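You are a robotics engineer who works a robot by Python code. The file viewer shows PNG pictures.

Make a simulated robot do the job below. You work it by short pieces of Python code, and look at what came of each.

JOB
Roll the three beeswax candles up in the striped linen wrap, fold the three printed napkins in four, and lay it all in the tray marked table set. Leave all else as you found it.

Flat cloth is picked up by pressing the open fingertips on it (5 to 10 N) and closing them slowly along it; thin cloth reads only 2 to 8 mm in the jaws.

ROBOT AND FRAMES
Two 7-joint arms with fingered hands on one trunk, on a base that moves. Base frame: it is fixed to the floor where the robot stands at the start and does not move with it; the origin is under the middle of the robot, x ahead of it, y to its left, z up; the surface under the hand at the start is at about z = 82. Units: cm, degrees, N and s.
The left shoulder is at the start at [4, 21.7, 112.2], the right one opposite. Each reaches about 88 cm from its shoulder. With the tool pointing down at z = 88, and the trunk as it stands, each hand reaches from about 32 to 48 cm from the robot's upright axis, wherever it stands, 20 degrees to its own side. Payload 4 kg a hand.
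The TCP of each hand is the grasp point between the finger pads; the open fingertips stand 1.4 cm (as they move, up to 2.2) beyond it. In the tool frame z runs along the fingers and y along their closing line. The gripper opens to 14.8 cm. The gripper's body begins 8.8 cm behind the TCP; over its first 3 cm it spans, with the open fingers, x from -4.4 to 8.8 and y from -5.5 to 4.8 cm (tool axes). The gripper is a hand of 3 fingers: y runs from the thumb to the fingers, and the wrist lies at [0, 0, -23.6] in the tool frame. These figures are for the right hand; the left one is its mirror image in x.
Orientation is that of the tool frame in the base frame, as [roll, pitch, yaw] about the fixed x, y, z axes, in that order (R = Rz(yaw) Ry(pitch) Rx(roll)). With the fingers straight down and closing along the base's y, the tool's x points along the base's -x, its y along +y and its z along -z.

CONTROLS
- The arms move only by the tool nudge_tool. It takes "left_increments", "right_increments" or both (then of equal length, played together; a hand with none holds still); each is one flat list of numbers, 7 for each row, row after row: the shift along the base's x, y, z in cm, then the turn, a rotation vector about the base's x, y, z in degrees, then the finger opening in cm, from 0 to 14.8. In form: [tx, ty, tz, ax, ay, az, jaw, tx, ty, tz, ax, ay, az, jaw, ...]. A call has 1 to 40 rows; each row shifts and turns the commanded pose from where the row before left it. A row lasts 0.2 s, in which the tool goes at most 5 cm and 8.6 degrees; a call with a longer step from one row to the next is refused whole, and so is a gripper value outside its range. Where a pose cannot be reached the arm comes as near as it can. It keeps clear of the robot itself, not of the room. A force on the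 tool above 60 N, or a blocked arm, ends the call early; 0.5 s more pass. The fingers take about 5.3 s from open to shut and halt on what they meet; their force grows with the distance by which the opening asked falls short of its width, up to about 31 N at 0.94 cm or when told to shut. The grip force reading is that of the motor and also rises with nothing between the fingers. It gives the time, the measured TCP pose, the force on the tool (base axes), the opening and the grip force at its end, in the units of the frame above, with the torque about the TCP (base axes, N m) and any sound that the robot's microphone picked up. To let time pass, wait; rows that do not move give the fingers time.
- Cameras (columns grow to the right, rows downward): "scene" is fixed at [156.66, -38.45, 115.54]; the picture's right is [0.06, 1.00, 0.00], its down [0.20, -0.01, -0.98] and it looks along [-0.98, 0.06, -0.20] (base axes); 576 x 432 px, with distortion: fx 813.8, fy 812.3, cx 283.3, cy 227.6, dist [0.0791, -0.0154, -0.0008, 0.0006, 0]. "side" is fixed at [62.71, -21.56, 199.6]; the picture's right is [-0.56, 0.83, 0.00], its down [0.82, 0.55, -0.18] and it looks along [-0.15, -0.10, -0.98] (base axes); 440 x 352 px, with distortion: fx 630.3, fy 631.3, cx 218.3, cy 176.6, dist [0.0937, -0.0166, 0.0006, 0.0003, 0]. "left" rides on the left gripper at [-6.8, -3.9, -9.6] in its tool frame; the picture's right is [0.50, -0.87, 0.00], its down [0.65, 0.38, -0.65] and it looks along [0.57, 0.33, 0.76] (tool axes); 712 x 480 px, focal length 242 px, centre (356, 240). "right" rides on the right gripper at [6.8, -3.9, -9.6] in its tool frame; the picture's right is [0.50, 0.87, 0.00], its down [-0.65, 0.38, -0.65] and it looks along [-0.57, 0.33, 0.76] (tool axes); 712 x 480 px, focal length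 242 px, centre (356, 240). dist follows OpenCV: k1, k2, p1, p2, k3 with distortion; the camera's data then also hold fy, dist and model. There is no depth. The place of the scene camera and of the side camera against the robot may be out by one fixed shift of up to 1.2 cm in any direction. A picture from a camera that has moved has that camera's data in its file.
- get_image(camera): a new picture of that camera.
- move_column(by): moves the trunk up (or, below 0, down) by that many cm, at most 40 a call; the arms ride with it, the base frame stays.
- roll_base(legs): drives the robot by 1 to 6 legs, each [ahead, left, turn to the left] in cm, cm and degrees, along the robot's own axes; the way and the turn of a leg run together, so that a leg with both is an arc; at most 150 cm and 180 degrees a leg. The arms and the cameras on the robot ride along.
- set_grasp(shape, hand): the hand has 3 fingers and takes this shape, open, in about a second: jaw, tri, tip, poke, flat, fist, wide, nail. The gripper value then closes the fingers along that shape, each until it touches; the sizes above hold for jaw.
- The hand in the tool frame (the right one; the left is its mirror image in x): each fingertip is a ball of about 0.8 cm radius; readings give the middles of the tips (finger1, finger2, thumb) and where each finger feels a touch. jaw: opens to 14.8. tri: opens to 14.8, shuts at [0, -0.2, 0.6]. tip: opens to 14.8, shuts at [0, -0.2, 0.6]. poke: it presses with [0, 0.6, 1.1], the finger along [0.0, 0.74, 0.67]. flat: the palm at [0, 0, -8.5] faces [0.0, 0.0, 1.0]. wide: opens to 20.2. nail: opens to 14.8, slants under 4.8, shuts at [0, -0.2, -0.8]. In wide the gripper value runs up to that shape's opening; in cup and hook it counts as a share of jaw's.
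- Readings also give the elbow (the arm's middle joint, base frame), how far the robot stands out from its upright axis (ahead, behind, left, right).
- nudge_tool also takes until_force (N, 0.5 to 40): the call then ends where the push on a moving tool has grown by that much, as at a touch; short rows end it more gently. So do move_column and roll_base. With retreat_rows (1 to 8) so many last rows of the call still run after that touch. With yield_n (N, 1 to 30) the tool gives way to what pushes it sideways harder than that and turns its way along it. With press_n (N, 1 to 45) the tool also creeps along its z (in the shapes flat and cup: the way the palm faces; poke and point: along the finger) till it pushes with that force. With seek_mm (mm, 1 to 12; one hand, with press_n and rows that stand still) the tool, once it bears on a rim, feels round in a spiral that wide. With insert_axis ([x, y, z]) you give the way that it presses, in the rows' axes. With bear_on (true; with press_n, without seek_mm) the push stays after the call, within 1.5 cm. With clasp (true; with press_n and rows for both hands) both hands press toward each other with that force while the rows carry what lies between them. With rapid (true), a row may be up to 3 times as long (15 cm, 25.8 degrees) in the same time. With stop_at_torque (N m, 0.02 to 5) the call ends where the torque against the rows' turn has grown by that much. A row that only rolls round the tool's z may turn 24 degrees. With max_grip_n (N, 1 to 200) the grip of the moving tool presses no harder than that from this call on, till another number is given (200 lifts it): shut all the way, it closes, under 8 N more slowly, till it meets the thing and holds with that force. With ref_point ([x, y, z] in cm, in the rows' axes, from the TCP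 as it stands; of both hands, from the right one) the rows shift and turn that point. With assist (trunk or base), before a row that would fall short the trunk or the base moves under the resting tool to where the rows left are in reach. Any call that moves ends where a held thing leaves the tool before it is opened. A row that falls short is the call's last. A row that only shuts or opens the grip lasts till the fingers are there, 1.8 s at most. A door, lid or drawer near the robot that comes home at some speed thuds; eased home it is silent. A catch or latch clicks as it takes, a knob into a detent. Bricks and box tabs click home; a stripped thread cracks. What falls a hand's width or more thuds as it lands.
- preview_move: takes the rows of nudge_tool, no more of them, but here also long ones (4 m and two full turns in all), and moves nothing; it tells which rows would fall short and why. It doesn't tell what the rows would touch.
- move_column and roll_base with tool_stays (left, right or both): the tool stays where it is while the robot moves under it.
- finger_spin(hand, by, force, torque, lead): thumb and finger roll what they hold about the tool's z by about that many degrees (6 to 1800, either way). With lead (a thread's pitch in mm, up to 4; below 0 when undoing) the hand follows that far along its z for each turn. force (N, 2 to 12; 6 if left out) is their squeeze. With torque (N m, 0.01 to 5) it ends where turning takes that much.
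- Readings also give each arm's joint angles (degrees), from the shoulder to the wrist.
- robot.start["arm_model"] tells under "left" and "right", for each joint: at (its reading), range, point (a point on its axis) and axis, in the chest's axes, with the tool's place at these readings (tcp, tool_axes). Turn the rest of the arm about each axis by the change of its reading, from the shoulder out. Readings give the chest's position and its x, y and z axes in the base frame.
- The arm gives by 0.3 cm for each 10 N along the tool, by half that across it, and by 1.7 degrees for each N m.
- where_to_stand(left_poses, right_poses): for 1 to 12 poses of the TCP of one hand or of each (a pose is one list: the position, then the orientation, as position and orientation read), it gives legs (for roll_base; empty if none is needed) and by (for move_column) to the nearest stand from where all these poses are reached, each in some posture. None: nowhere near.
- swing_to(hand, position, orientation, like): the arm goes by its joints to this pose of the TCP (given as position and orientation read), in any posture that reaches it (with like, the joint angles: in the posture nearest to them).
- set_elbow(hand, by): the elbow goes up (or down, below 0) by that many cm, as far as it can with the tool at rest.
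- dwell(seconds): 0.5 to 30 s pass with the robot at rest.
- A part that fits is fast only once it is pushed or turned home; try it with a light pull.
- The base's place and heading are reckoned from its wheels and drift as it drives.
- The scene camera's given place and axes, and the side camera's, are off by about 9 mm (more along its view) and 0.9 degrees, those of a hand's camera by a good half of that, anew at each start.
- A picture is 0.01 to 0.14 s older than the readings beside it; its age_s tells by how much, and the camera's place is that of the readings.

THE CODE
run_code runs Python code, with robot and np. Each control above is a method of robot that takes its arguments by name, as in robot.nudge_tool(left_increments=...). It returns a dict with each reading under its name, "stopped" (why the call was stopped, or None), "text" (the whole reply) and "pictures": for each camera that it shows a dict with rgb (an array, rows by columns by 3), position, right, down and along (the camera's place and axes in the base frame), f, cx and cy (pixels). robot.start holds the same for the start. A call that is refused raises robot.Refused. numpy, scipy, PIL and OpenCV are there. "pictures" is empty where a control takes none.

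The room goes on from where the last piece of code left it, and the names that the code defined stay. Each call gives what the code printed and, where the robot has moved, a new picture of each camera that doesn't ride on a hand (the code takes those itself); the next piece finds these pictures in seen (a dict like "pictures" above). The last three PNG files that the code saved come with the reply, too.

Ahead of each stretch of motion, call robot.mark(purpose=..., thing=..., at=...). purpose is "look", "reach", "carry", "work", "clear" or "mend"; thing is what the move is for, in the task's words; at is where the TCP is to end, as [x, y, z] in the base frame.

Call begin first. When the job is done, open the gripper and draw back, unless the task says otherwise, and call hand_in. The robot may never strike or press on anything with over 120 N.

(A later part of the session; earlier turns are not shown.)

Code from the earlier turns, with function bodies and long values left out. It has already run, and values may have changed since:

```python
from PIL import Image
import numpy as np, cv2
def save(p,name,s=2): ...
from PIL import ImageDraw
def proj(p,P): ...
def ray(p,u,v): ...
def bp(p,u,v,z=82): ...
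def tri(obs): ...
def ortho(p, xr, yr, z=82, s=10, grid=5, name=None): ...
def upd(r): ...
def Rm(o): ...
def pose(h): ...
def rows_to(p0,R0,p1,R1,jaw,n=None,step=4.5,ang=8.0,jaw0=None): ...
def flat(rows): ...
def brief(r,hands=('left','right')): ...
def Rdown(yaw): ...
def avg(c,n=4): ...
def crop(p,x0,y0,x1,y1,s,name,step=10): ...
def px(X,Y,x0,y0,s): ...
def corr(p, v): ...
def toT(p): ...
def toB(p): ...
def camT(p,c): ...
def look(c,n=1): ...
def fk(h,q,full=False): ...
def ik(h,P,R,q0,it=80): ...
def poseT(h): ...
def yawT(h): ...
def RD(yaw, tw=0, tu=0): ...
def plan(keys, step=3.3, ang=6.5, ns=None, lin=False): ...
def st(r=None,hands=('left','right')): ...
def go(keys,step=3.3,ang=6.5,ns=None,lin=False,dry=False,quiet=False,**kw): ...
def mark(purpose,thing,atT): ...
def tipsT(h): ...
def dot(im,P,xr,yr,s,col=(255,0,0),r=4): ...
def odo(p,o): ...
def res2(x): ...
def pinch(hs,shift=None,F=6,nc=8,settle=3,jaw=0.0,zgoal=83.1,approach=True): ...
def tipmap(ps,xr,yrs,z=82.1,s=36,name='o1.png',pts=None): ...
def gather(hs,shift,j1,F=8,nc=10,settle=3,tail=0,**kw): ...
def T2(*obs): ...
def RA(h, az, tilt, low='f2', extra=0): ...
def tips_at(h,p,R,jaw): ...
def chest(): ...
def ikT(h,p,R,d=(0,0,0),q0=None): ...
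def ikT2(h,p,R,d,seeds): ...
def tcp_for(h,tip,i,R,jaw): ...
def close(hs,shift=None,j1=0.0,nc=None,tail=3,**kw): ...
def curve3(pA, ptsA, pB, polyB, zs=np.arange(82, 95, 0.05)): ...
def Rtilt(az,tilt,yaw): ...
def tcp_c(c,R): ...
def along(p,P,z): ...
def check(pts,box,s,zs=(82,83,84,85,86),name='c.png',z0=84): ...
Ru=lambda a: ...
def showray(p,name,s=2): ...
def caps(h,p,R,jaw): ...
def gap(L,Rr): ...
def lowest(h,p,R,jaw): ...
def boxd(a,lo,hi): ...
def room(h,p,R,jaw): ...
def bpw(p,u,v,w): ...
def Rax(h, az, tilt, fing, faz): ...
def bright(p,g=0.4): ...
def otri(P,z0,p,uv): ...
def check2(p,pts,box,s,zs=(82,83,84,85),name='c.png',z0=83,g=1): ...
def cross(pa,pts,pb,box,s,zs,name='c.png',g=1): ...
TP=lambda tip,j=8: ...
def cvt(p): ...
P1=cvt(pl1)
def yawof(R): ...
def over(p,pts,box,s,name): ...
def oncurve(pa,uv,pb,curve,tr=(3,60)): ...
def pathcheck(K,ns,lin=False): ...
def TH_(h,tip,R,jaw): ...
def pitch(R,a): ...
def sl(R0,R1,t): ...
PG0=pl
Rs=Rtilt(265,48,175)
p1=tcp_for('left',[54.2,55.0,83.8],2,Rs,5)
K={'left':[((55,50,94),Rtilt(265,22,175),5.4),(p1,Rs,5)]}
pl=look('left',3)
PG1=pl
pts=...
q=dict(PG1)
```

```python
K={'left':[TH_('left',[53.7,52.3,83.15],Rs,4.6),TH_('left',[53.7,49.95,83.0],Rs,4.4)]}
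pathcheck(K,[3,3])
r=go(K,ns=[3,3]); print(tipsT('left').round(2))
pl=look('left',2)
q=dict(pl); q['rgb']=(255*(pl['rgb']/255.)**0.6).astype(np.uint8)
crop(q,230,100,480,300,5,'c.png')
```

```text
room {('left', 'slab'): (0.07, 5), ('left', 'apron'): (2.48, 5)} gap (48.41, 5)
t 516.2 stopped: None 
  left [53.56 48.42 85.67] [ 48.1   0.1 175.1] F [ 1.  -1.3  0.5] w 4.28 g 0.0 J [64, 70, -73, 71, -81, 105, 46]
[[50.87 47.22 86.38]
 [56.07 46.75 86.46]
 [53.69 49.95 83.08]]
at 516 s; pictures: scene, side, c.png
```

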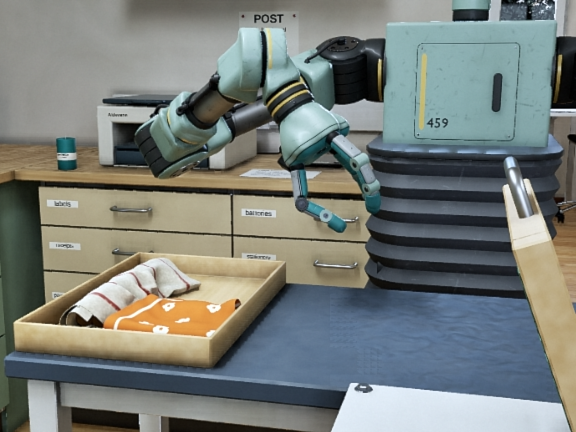

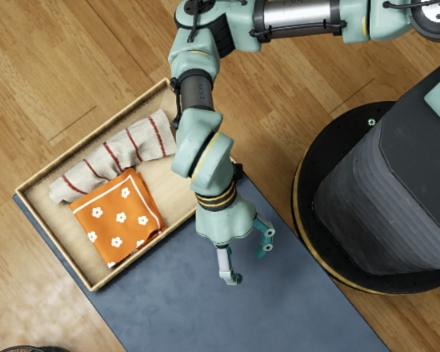

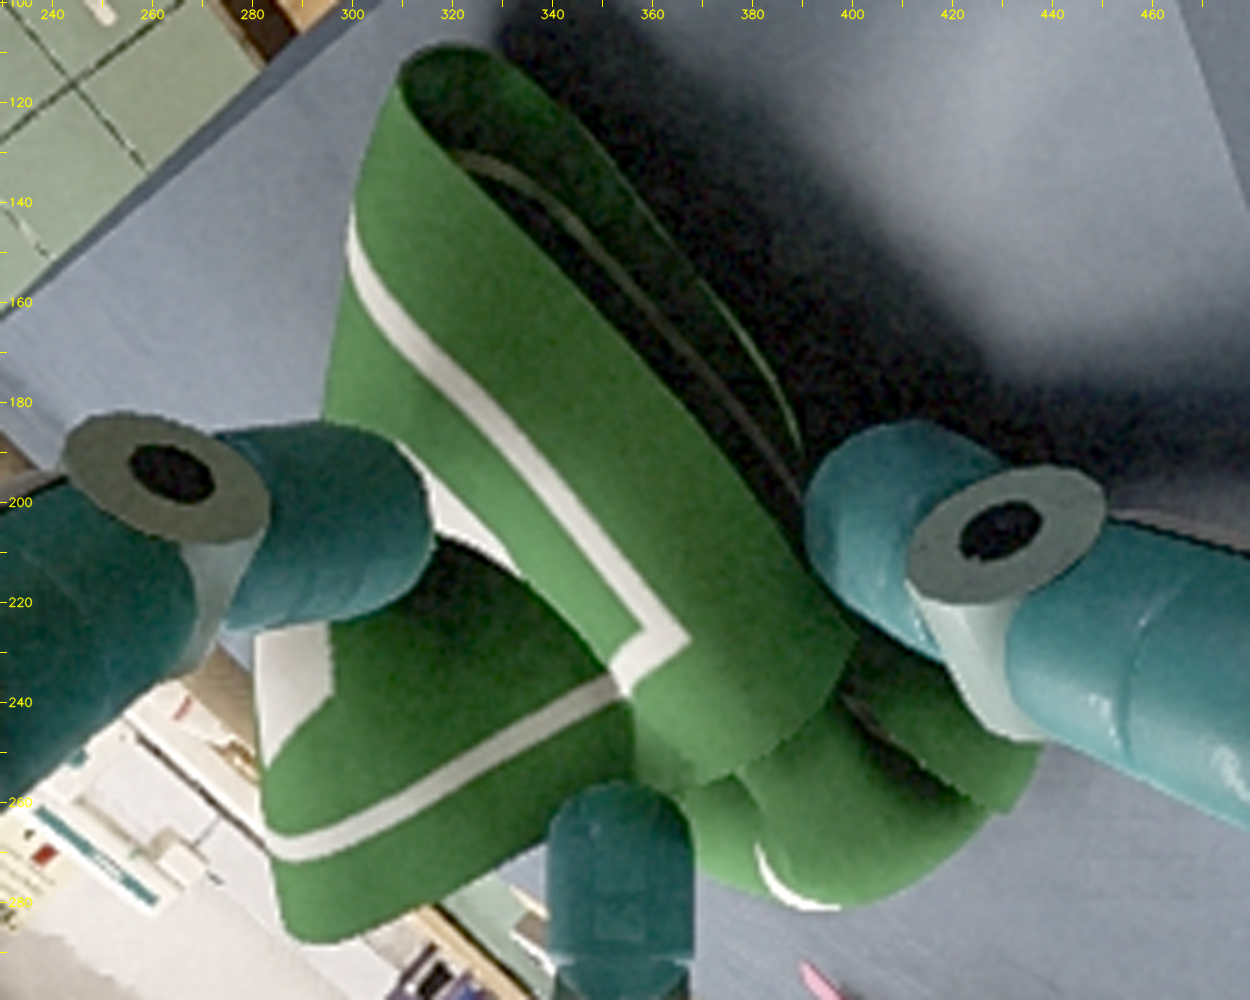

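```python
for n,P in {'corner':(54.6,50.8,83.7),'wl':(53.8,49.3,84.6),'near tip':(48.4,47.7,83.5),'lobe tip':(57.7,49.8,83.2),'thumb':tipsT('left')[2]}.items(): print(n,proj(pl,np.array(P)).round(1))
for uv in ((401,227),(367.5,227.5)):
    print([ (t,(np.array(pl['position'])+t*ray(pl,*uv)).round(1).tolist()) for t in (12,13,14,15)])
print(np.round(pl['position'],1))
```

```text
corner [416.8 229.3]
wl [377.1 226.8]
near tip [310.2 121.3]
lobe tip [431.8 258.3]
thumb [403.2 205. ]
[(12, [54.3, 50.1, 83.9]), (13, [54.9, 49.4, 83.5]), (14, [55.4, 48.6, 83.1]), (15, [56.0, 47.9, 82.7])]
[(12, [53.6, 49.1, 84.9]), (13, [54.0, 48.3, 84.6]), (14, [54.5, 47.4, 84.3]), (15, [55.0, 46.6, 83.9])]
[47.7 58.8 88.9]
at 516 s; pictures: none, as the robot has not moved
```

```python
K={'left':[TH_('left',[53.8,49.85,83.4],Rs,2.4),TH_('left',[53.85,49.7,83.8],Rs,0),(None,None,0)]}
r=go(K,ns=[4,5,3],max_grip_n=15); print(tipsT('left').round(2))
pl=look('left',2)
q=dict(pl); q['rgb']=(255*(pl['rgb']/255.)**0.6).astype(np.uint8)
crop(q,230,100,480,300,5,'c.png')
```

```text
t 518.7 stopped: None 
  left [53.86 49.55 84.75] [ 47.9  -0.1 175.1] F [ 1.  -1.3  0.6] w 1.36 g 14.6 J [64, 69, -74, 67, -82, 107, 43]
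[[53.24 49.17 85.  ]
 [54.34 49.01 84.91]
 [53.89 50.07 83.71]]
at 519 s; pictures: scene, side, c.png
```

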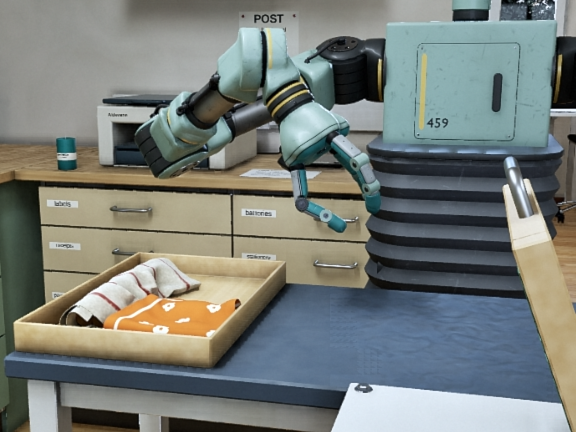

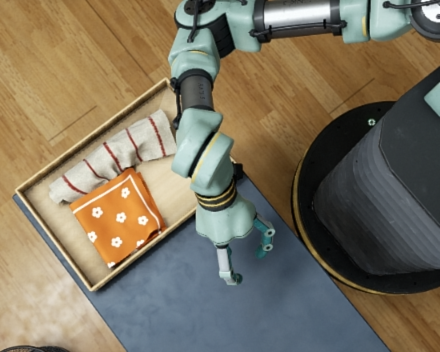

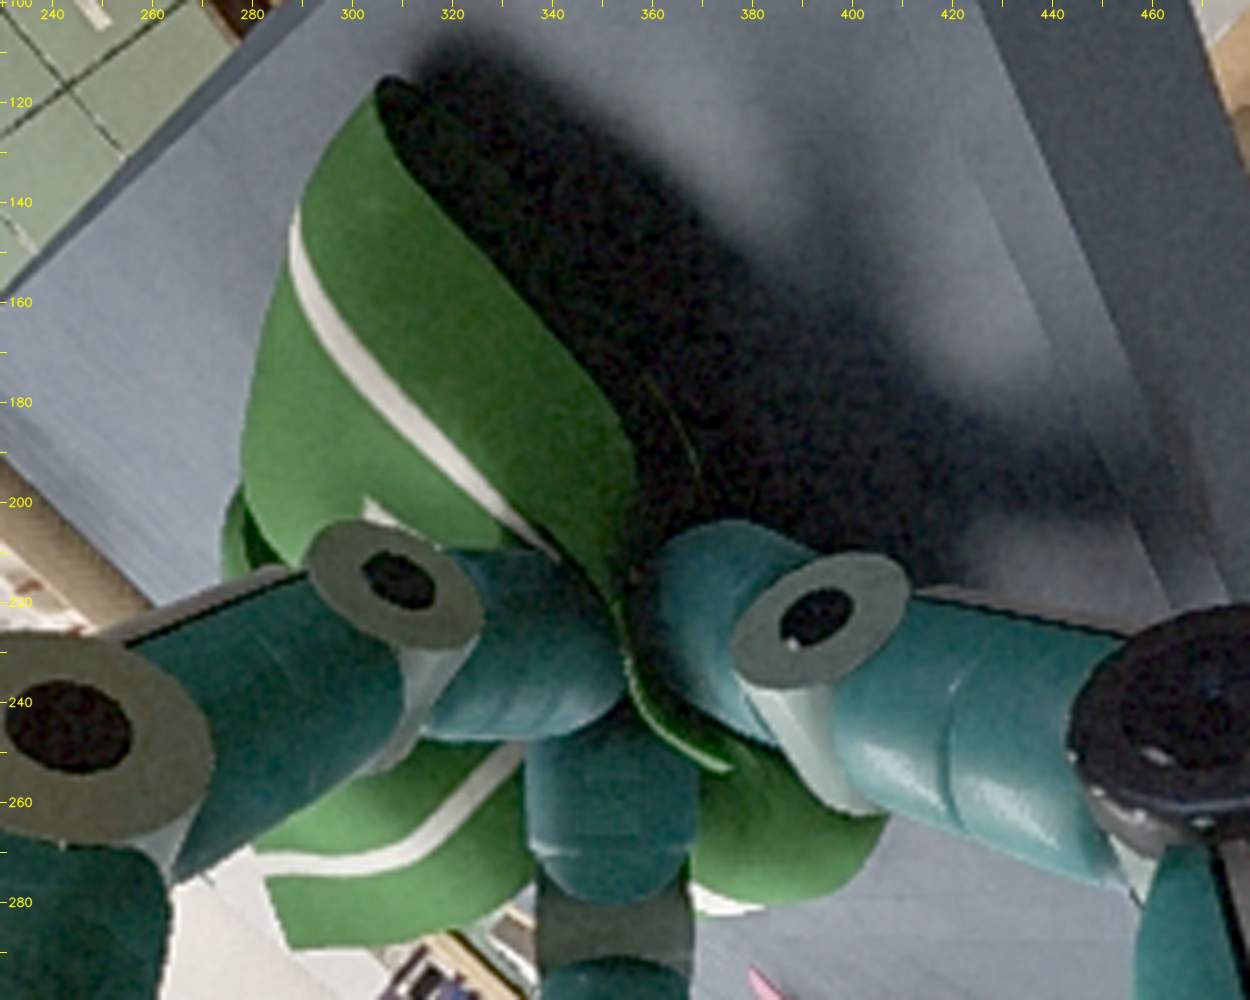

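```python
mark('work','green printed napkin',[60,8,119])
Rw=Rtilt(95,75,95)
K={'left':[((54.3,48.5,90),Rtilt(265,46,175),0),((56,40,104),Rtilt(265,44,175),0),((58.5,25,116),Rtilt(265,42,175),0),((59.8,12,119),Rtilt(265,42,175),0),((60,8,119),Rtilt(265,42,175),0)],
   'right':[((59,-5,96),Rtilt(78,44,24),5),((59,-7,96),Rtilt(85,56,50),5),((59,-8.5,95.8),Rtilt(92,68,78),5),((59,-9,95.6),Rtilt(95,74,92),5),((59,-9,95.6),Rw,5)]}
ns=[3,6,7,6,4]
pathcheck(K,ns)
r=go(K,ns=ns)
```

```text
room {('left', 'slab'): (2.01, 0)} gap (23.51, 25)
t 525.3 stopped: None 
  left [ 60.01   8.01 119.01] [ 42.   -0.1 174.8] F [ 0.5 -1.3 -0.4] w 1.32 g 15.0 J [103, 25, -64, 79, -93, 105, 117]
  right [59.05 -9.05 95.63] [  1.3 -75.   93.6] F [2.  2.8 2.6] w 5.02 g 0.1 J [45, 45, -32, 86, -82, 97, -9]
at 526 s; pictures: scene, side
```

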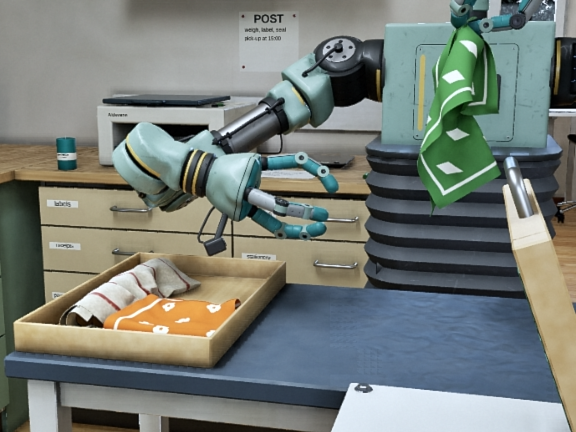

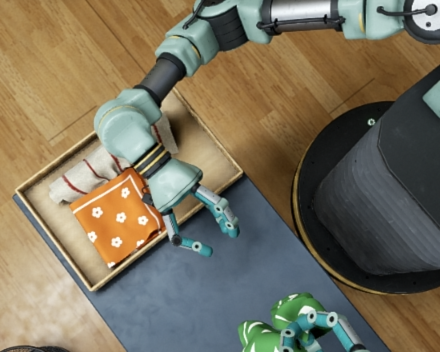

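```python
pl=look('left',1); pr=look('right',1); ps=look('scene',1); pt=look('side',1)
save(pr,'r.png',2); crop(ps,350,10,576,360,3,'a.png'); crop(pt,215,245,335,352,9,'c.png')
```

```text
at 527 s; pictures: r.png, a.png, c.png
```

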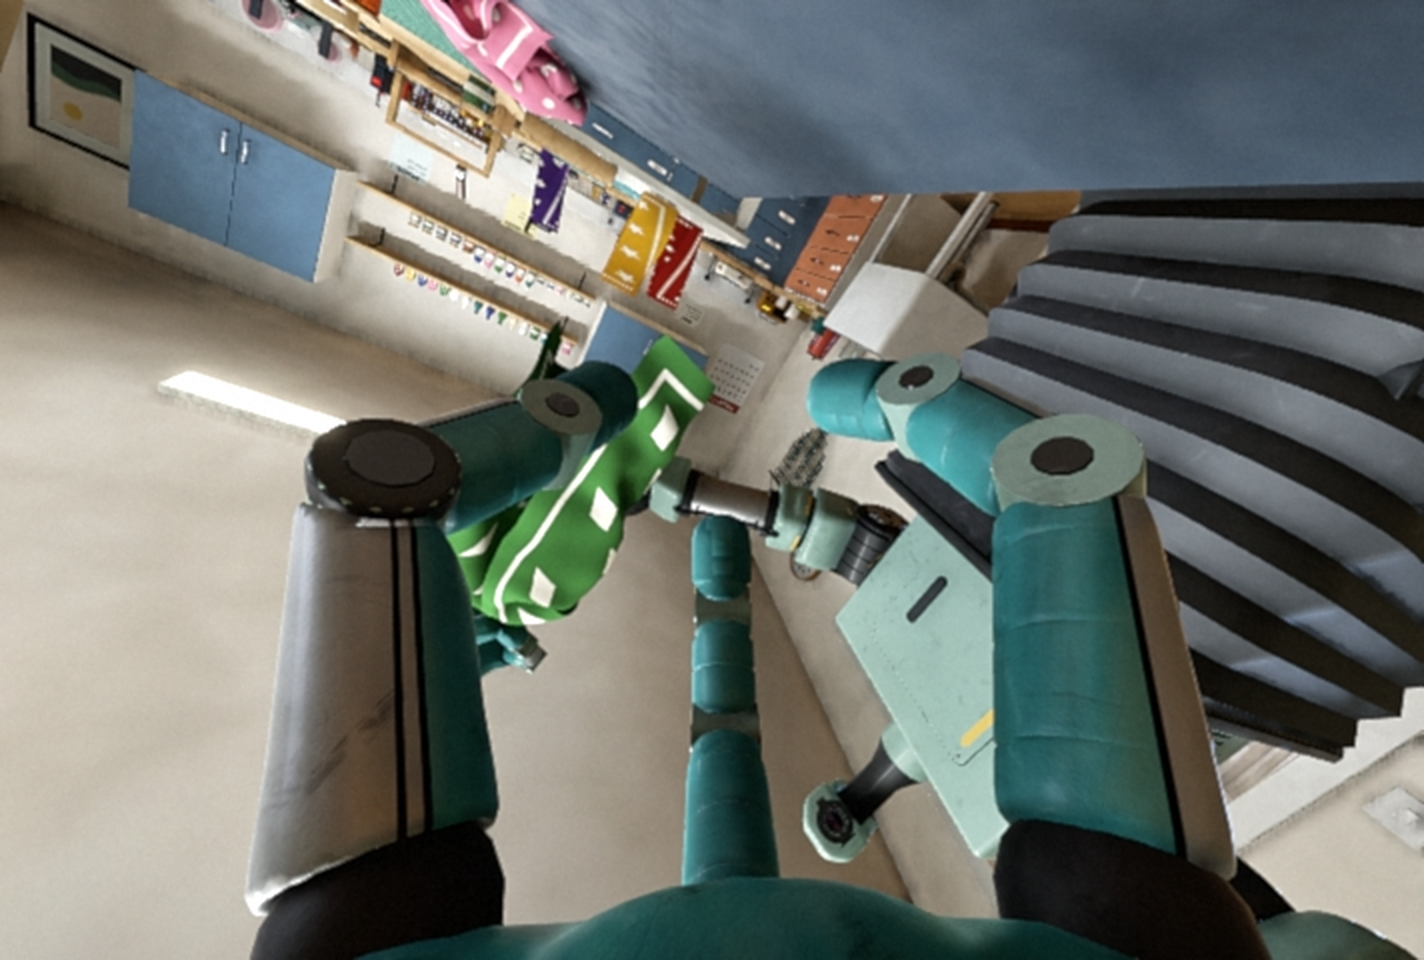

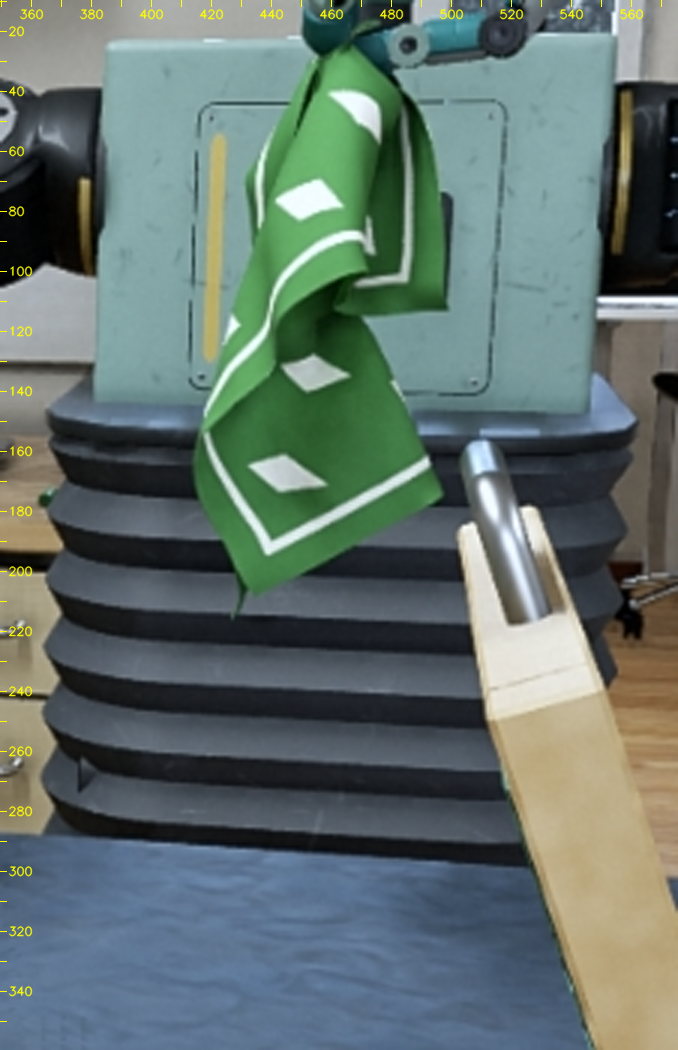

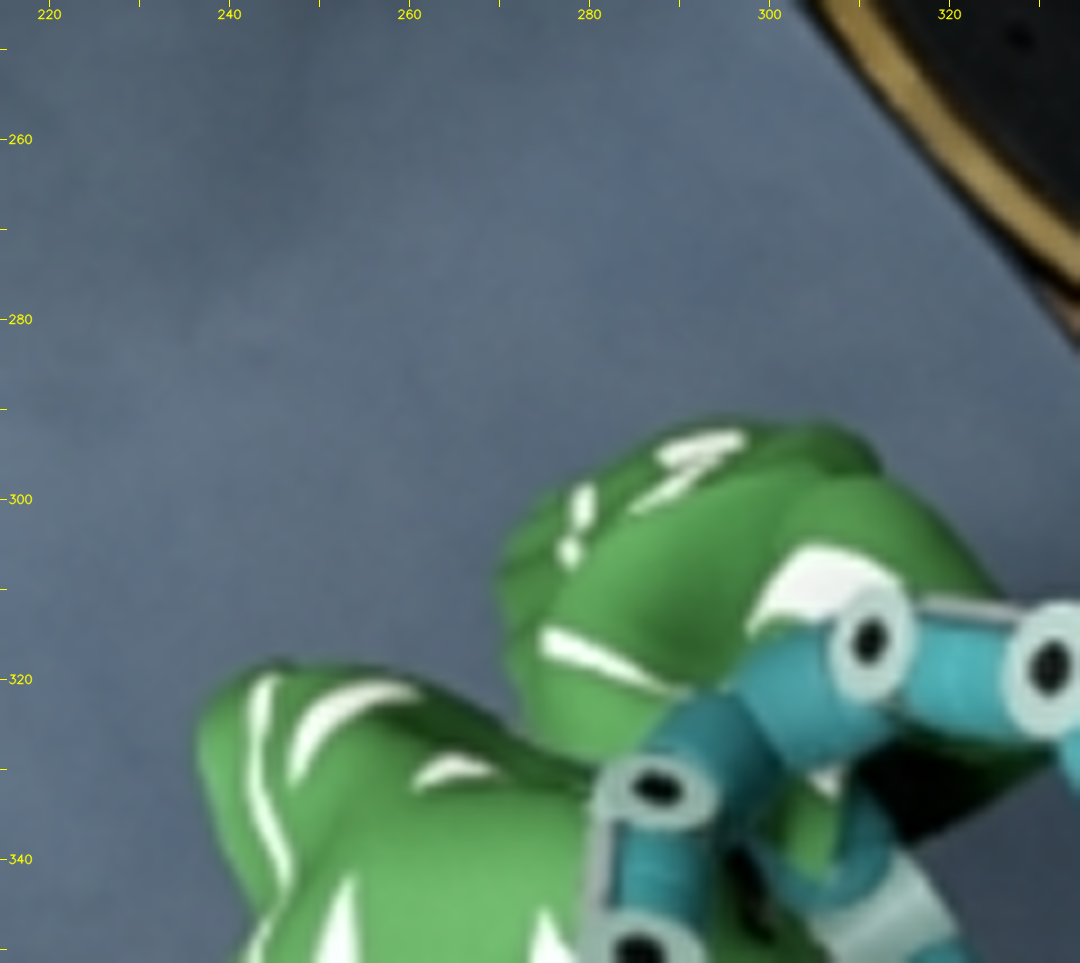

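```python
pl=look('left',2); ps=look('scene',2)
q=dict(pl); q['rgb']=(255*(pl['rgb']/255.)**0.7).astype(np.uint8)
save(q,'l.png',2); crop(ps,400,0,540,130,8,'a.png'); crop(look('right',2),200,140,380,350,5,'r.png')
```

```text
at 527 s; pictures: l.png, a.png, r.png
```

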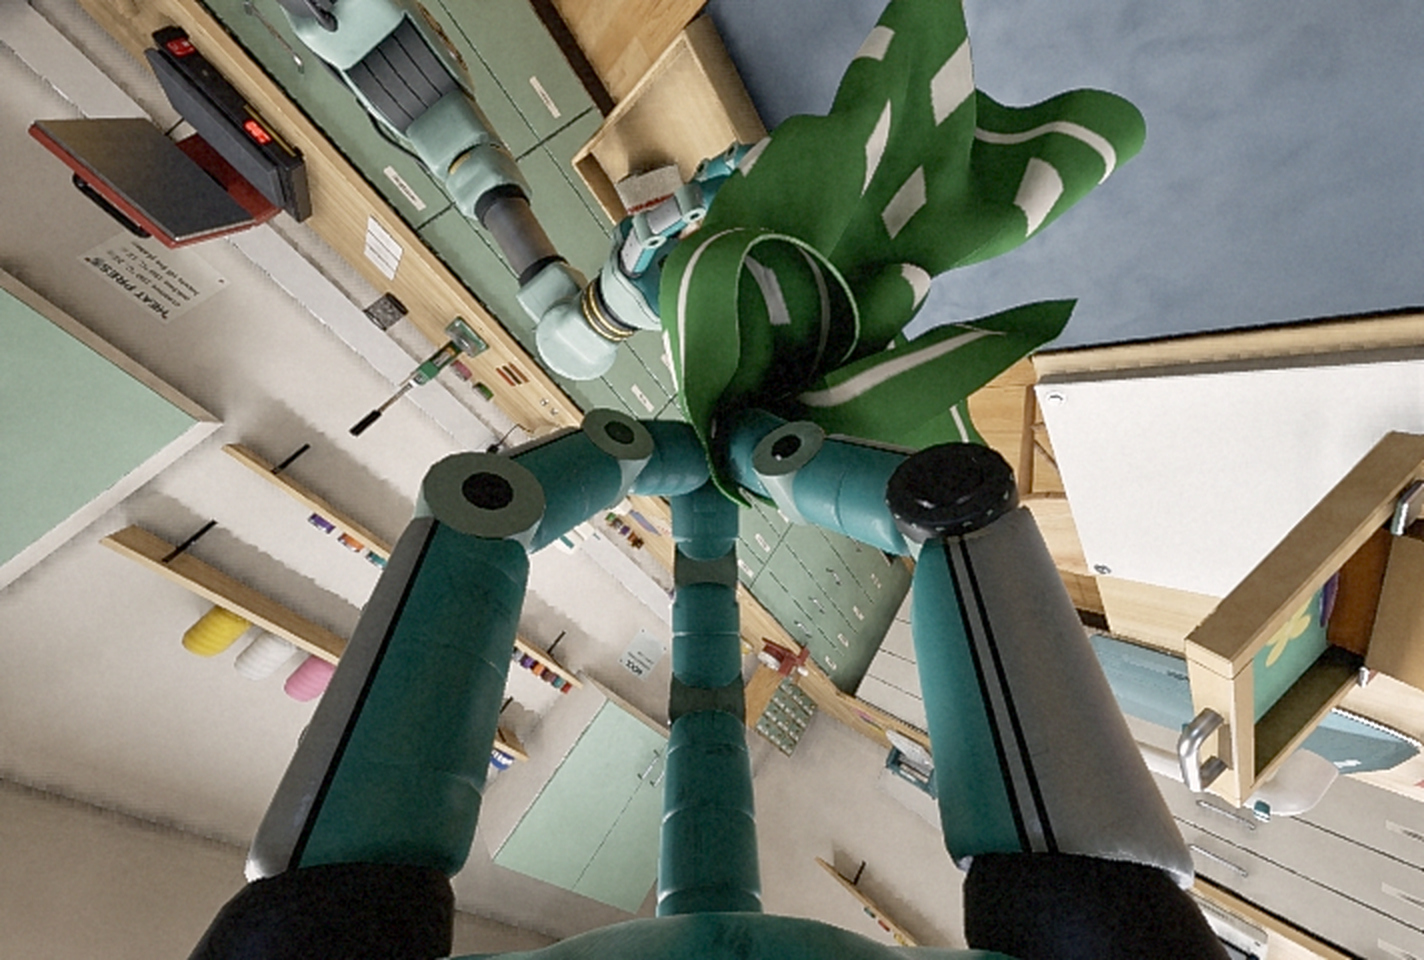

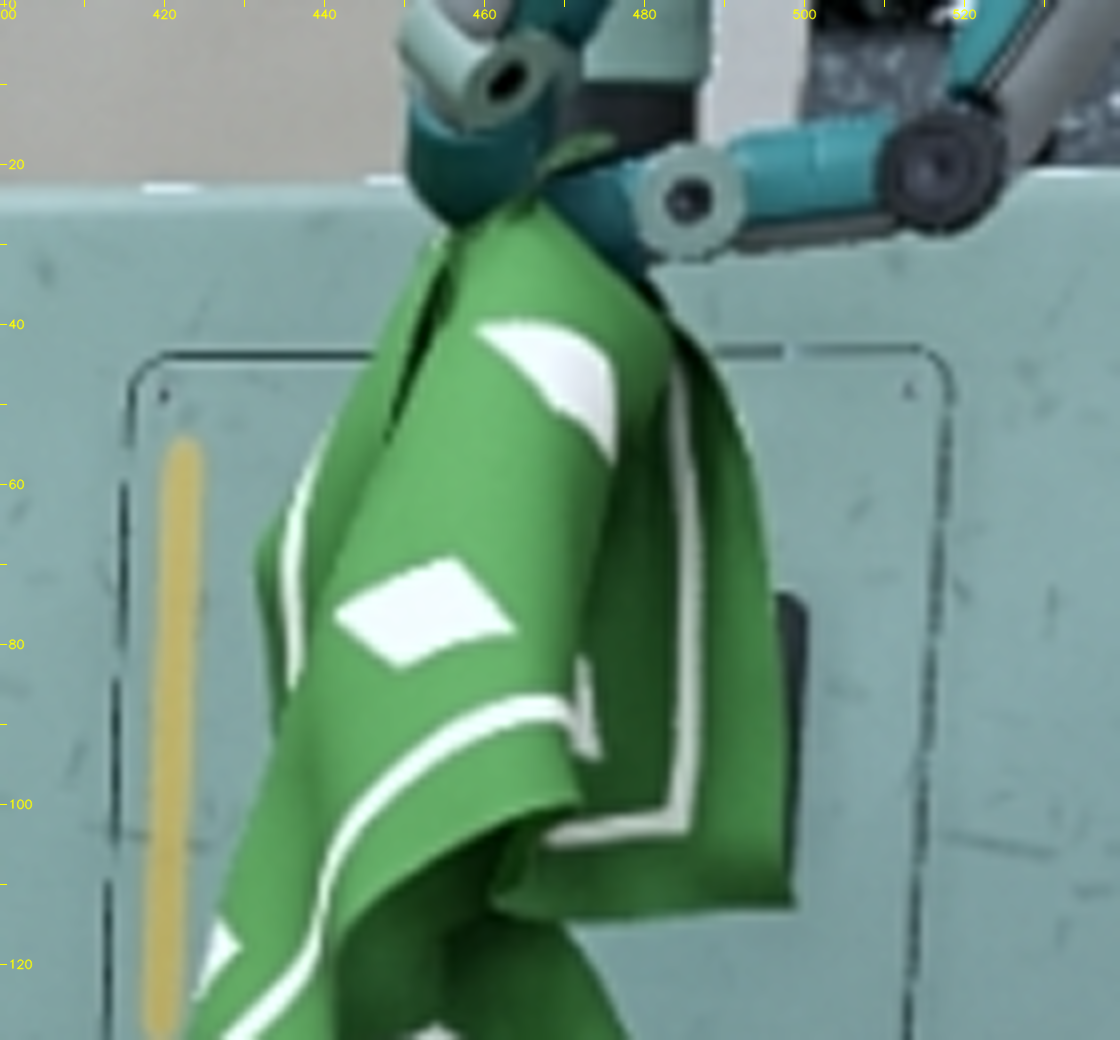

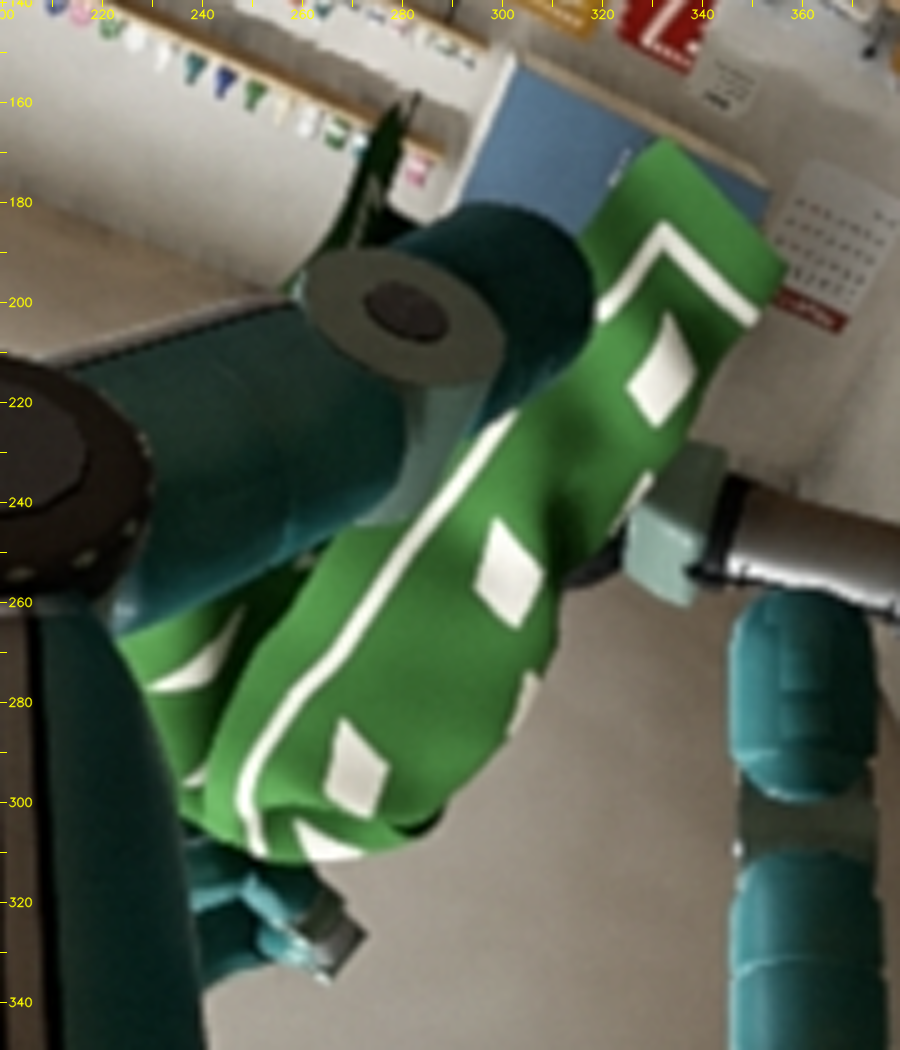

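```python
pr=look('right',2); ps=look('scene',2); pt=look('side',2)
print('C',tri([(pr,282.5,158),(ps,427,215)]))
def crossd(pa,pts,pb,box,s,ds,name='c.png'):
    x0,y0,x1,y1=box
    im=Image.fromarray(pb['rgb'][y0:y1,x0:x1]).resize(((x1-x0)*s,(y1-y0)*s),Image.BICUBIC); d=ImageDraw.Draw(im)
    cols=[(255,0,255),(0,255,255),(255,255,0),(255,0,0),(255,128,0),(128,128,255)]
    for i,P in enumerate(pts):
        for t in ds:
            X3=np.array(pa['position'])+t*ray(pa,*P); uv=proj(pb,X3); X,Y=(uv[0]+.5-x0)*s,(uv[1]+.5-y0)*s
            if np.isfinite(X): d.ellipse([X-2,Y-2,X+2,Y+2],fill=cols[i%6]); d.text((X+4,Y-5),'%g'%t,fill=cols[i%6])
        print(i,[(t,(np.array(pa['position'])+t*ray(pa,*P)).round(1).tolist()) for t in ds[::2]])
    im.save(name)
crossd(pr,[(332,167),(331,185),(357,192),(350,204),(333,213)],pt,(225,275,335,352),10,(22,23,24,25,26,27,28,29,30))
crossd(pr,[(332,167),(331,185),(357,192),(350,204),(333,213)],ps,(400,100,520,230),8,(22,23,24,25,26,27,28,29,30),name='a.png')
crossd(pr,[(332,167),(331,185),(357,192),(350,204),(333,213)],pl,(360,0,600,160),5,(22,23,24,25,26,27,28,29,30),name='l.png')
```

```text
C (array([63.29,  4.94, 96.49]), [0.3, 0.3])
0 [(22, [59.4, 1.7, 95.0]), (24, [59.0, 3.6, 95.3]), (26, [58.5, 5.6, 95.6]), (28, [58.1, 7.5, 95.8]), (30, [57.7, 9.4, 96.1])]
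1 [(22, [58.9, 1.3, 96.4]), (24, [58.4, 3.2, 96.8]), (26, [57.9, 5.1, 97.2]), (28, [57.4, 7.0, 97.6]), (30, [57.0, 8.9, 98.0])]
2 [(22, [56.6, 0.7, 95.8]), (24, [55.9, 2.6, 96.2]), (26, [55.3, 4.4, 96.5]), (28, [54.6, 6.3, 96.9]), (30, [53.9, 8.1, 97.3])]
3 [(22, [56.7, 0.5, 97.0]), (24, [56.1, 2.3, 97.5]), (26, [55.4, 4.2, 98.0]), (28, [54.7, 6.0, 98.4]), (30, [54.1, 7.8, 98.9])]
4 [(22, [57.8, 0.5, 98.4]), (24, [57.2, 2.3, 99.0]), (26, [56.6, 4.1, 99.6]), (28, [56.1, 5.9, 100.2]), (30, [55.5, 7.7, 100.8])]
0 [(22, [59.4, 1.7, 95.0]), (24, [59.0, 3.6, 95.3]), (26, [58.5, 5.6, 95.6]), (28, [58.1, 7.5, 95.8]), (30, [57.7, 9.4, 96.1])]
1 [(22, [58.9, 1.3, 96.4]), (24, [58.4, 3.2, 96.8]), (26, [57.9, 5.1, 97.2]), (28, [57.4, 7.0, 97.6]), (30, [57.0, 8.9, 98.0])]
2 [(22, [56.6, 0.7, 95.8]), (24, [55.9, 2.6, 96.2]), (26, [55.3, 4.4, 96.5]), (28, [54.6, 6.3, 96.9]), (30, [53.9, 8.1, 97.3])]
3 [(22, [56.7, 0.5, 97.0]), (24, [56.1, 2.3, 97.5]), (26, [55.4, 4.2, 98.0]), (28, [54.7, 6.0, 98.4]), (30, [54.1, 7.8, 98.9])]
4 [(22, [57.8, 0.5, 98.4]), (24, [57.2, 2.3, 99.0]), (26, [56.6, 4.1, 99.6]), (28, [56.1, 5.9, 100.2]), (30, [55.5, 7.7, 100.8])]
0 [(22, [59.4, 1.7, 95.0]), (24, [59.0, 3.6, 95.3]), (26, [58.5, 5.6, 95.6]), (28, [58.1, 7.5, 95.8]), (30, [57.7, 9.4, 96.1])]
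1 [(22, [58.9, 1.3, 96.4]), (24, [58.4, 3.2, 96.8]), (26, [57.9, 5.1, 97.2]), (28, [57.4, 7.0, 97.6]), (30, [57.0, 8.9, 98.0])]
2 [(22, [56.6, 0.7, 95.8]), (24, [55.9, 2.6, 96.2]), (26, [55.3, 4.4, 96.5]), (28, [54.6, 6.3, 96.9]), (30, [53.9, 8.1, 97.3])]
3 [(22, [56.7, 0.5, 97.0]), (24, [56.1, 2.3, 97.5]), (26, [55.4, 4.2, 98.0]), (28, [54.7, 6.0, 98.4]), (30, [54.1, 7.8, 98.9])]
4 [(22, [57.8, 0.5, 98.4]), (24, [57.2, 2.3, 99.0]), (26, [56.6, 4.1, 99.6]), (28, [56.1, 5.9, 100.2]), (30, [55.5, 7.7, 100.8])]
at 527 s; pictures: c.png, a.png, l.png
```

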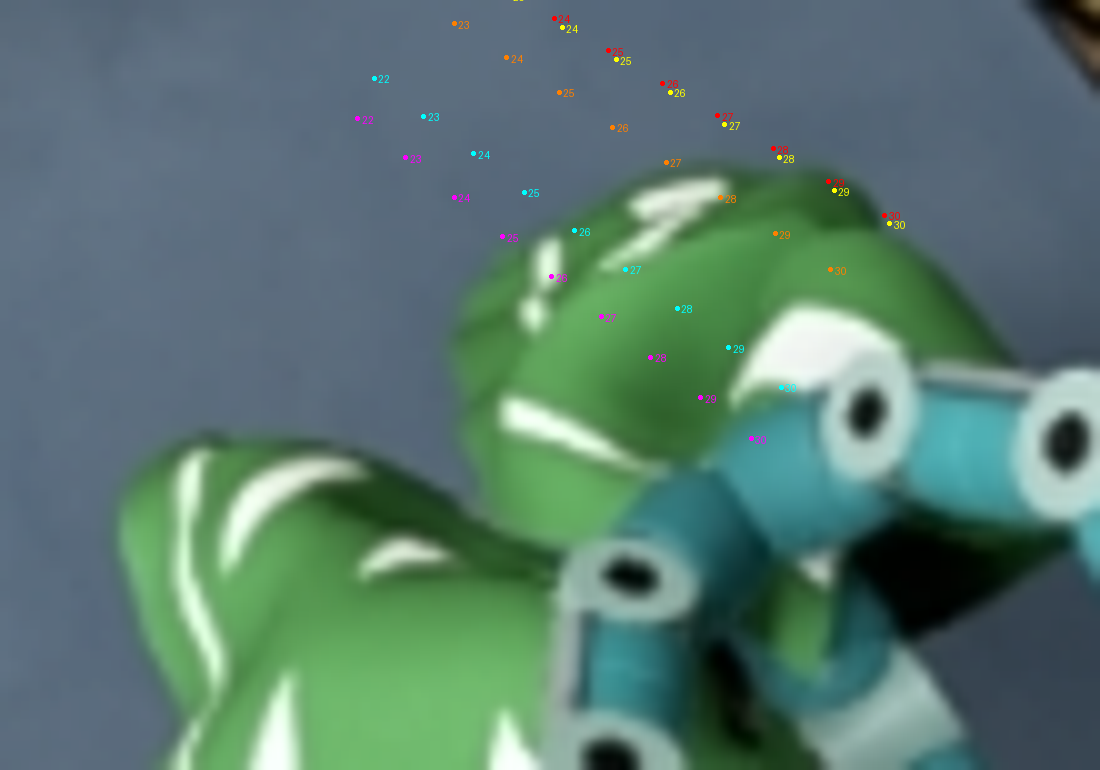

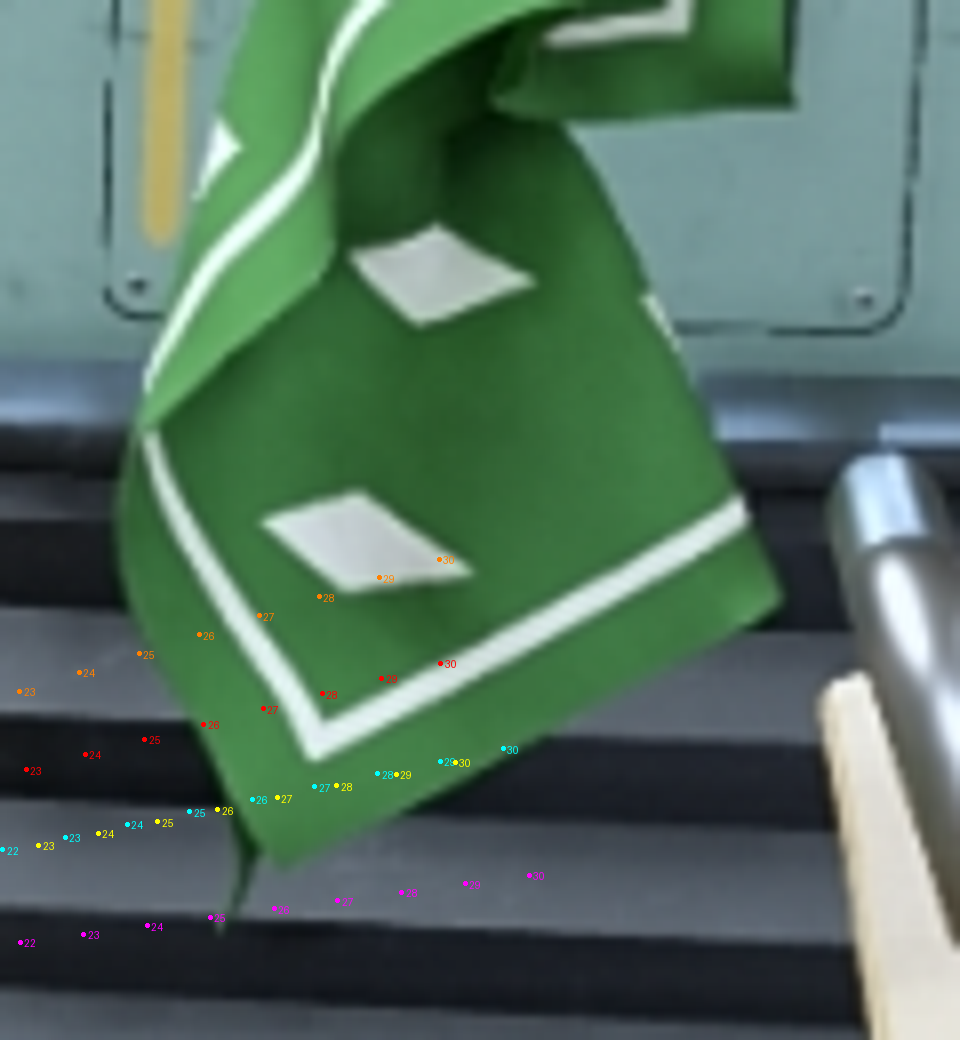

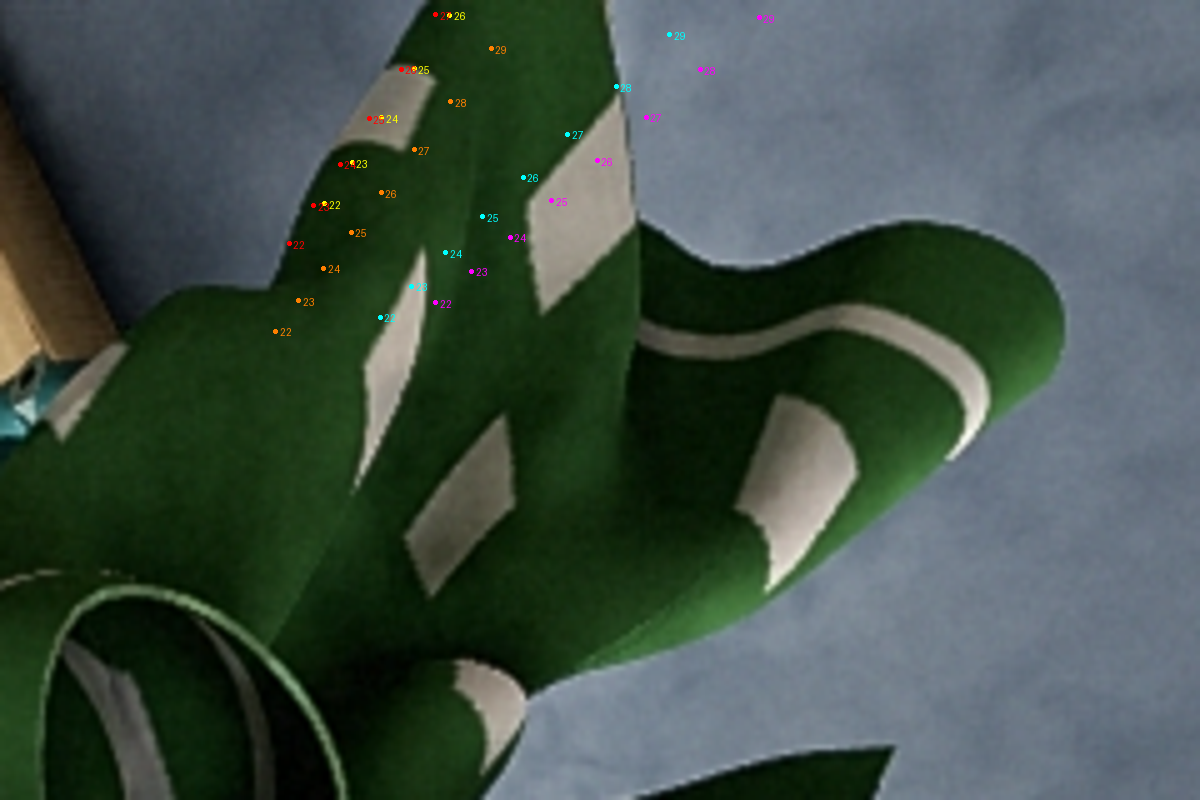

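```python
print('C',tri([(pr,282.5,158),(ps,435,208)]))
print('C2',tri([(pr,279.5,160),(ps,435,208)]))
print('Cwl',tri([(pr,274,175),(ps,439.5,194)]))
crop(pr,240,140,340,230,10,'r.png')
ortho(pt,(50,70),(-8,12),z=99,s=44,grid=1,name='o2.png')
```

```text
C (array([63.19,  5.9 , 97.03]), [0.04, 0.04])
C2 (array([63.4 ,  5.89, 97.2 ]), [0.09, 0.09])
Cwl (array([63.35,  6.33, 98.93]), [0.1, 0.1])
at 527 s; pictures: r.png, o2.png
```

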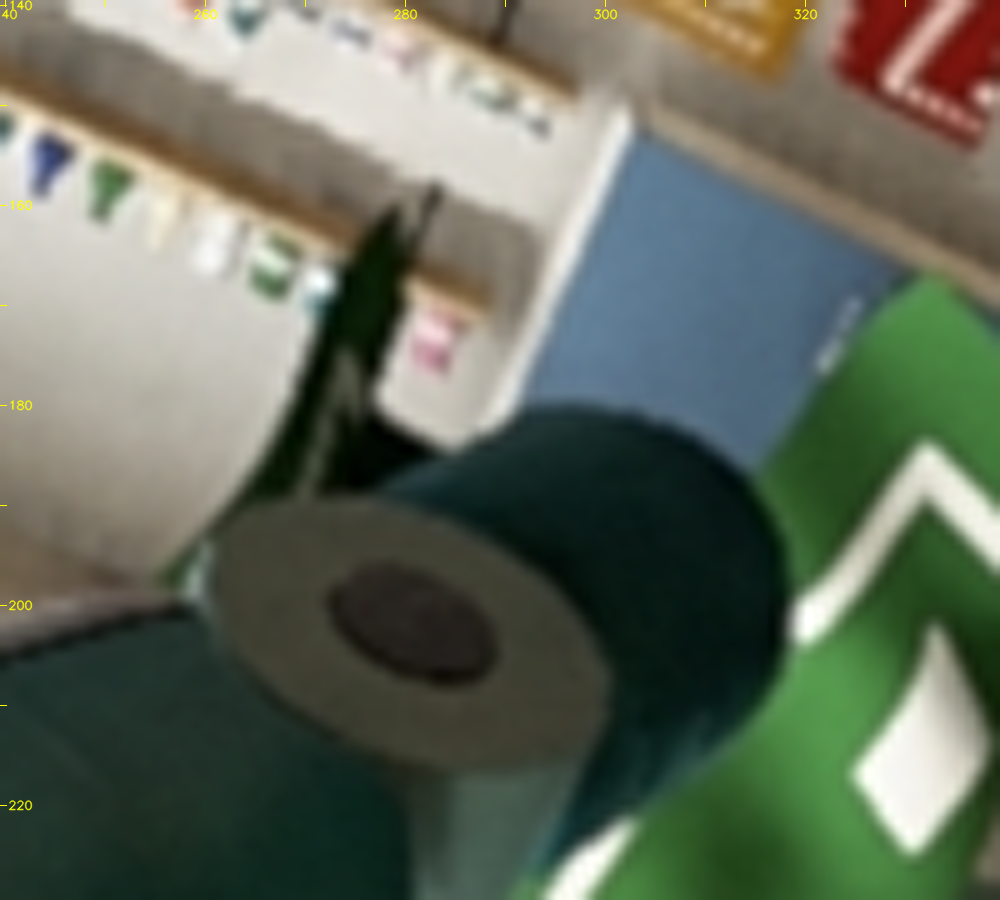

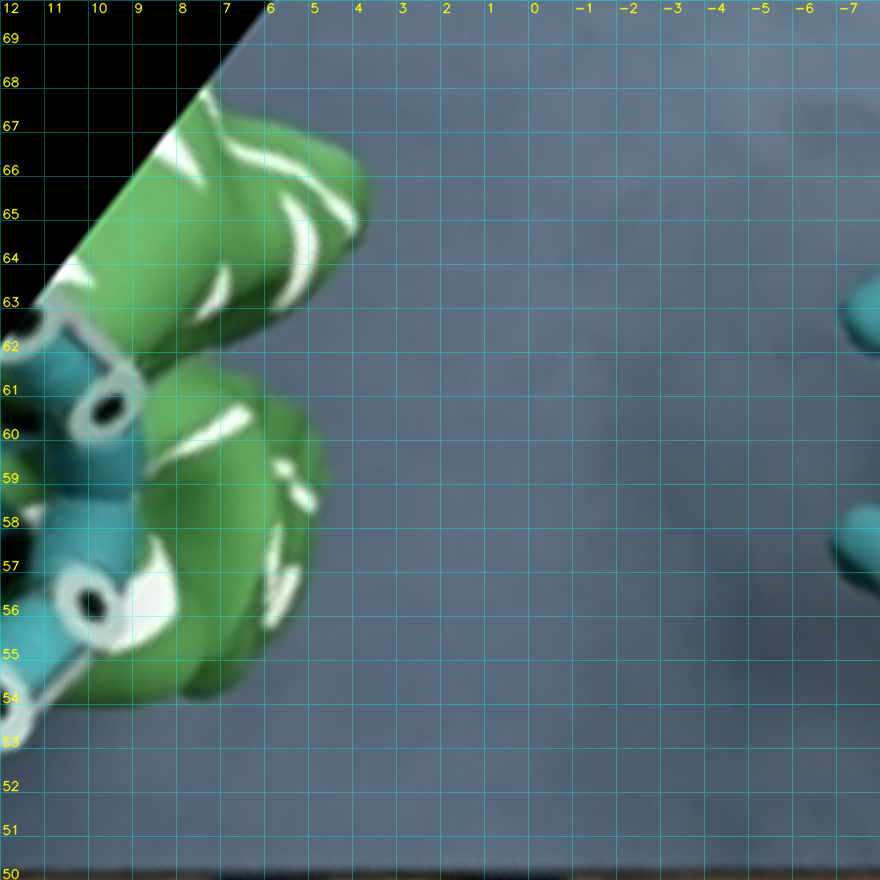

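```python
Rb=Rtilt(98,78,98)
P=np.array([63.4,6.15,98.45])-Rb.apply([0,0,0.3])
mark('reach','green printed napkin',P)
r=go({'right':[((63.3,-2,98.6),Rb,4.0),(P,Rb,3.6)]},ns=[4,5],quiet=True)
r=close(['right'],max_grip_n=15)
pr=look('right',1); ps=look('scene',1); pt=look('side',1)
crop(pr,220,100,500,360,4,'r.png'); crop(ps,370,100,530,240,6,'a.png')
```

```text
t 533.8 stopped: None 
  right [63.4   5.93 98.46] [ -0.8 -77.9  98.7] F [2.5 2.  2.6] w 1.28 g 15.0 J [54, 25, -37, 79, -88, 90, 1]
right [[0.65, 0.28, 0.18], [-0.63, 0.26, 0.19], [0.04, -0.99, 0.34]] None [63.52  6.18 98.39]
at 534 s; pictures: scene, side, r.png, a.png
```

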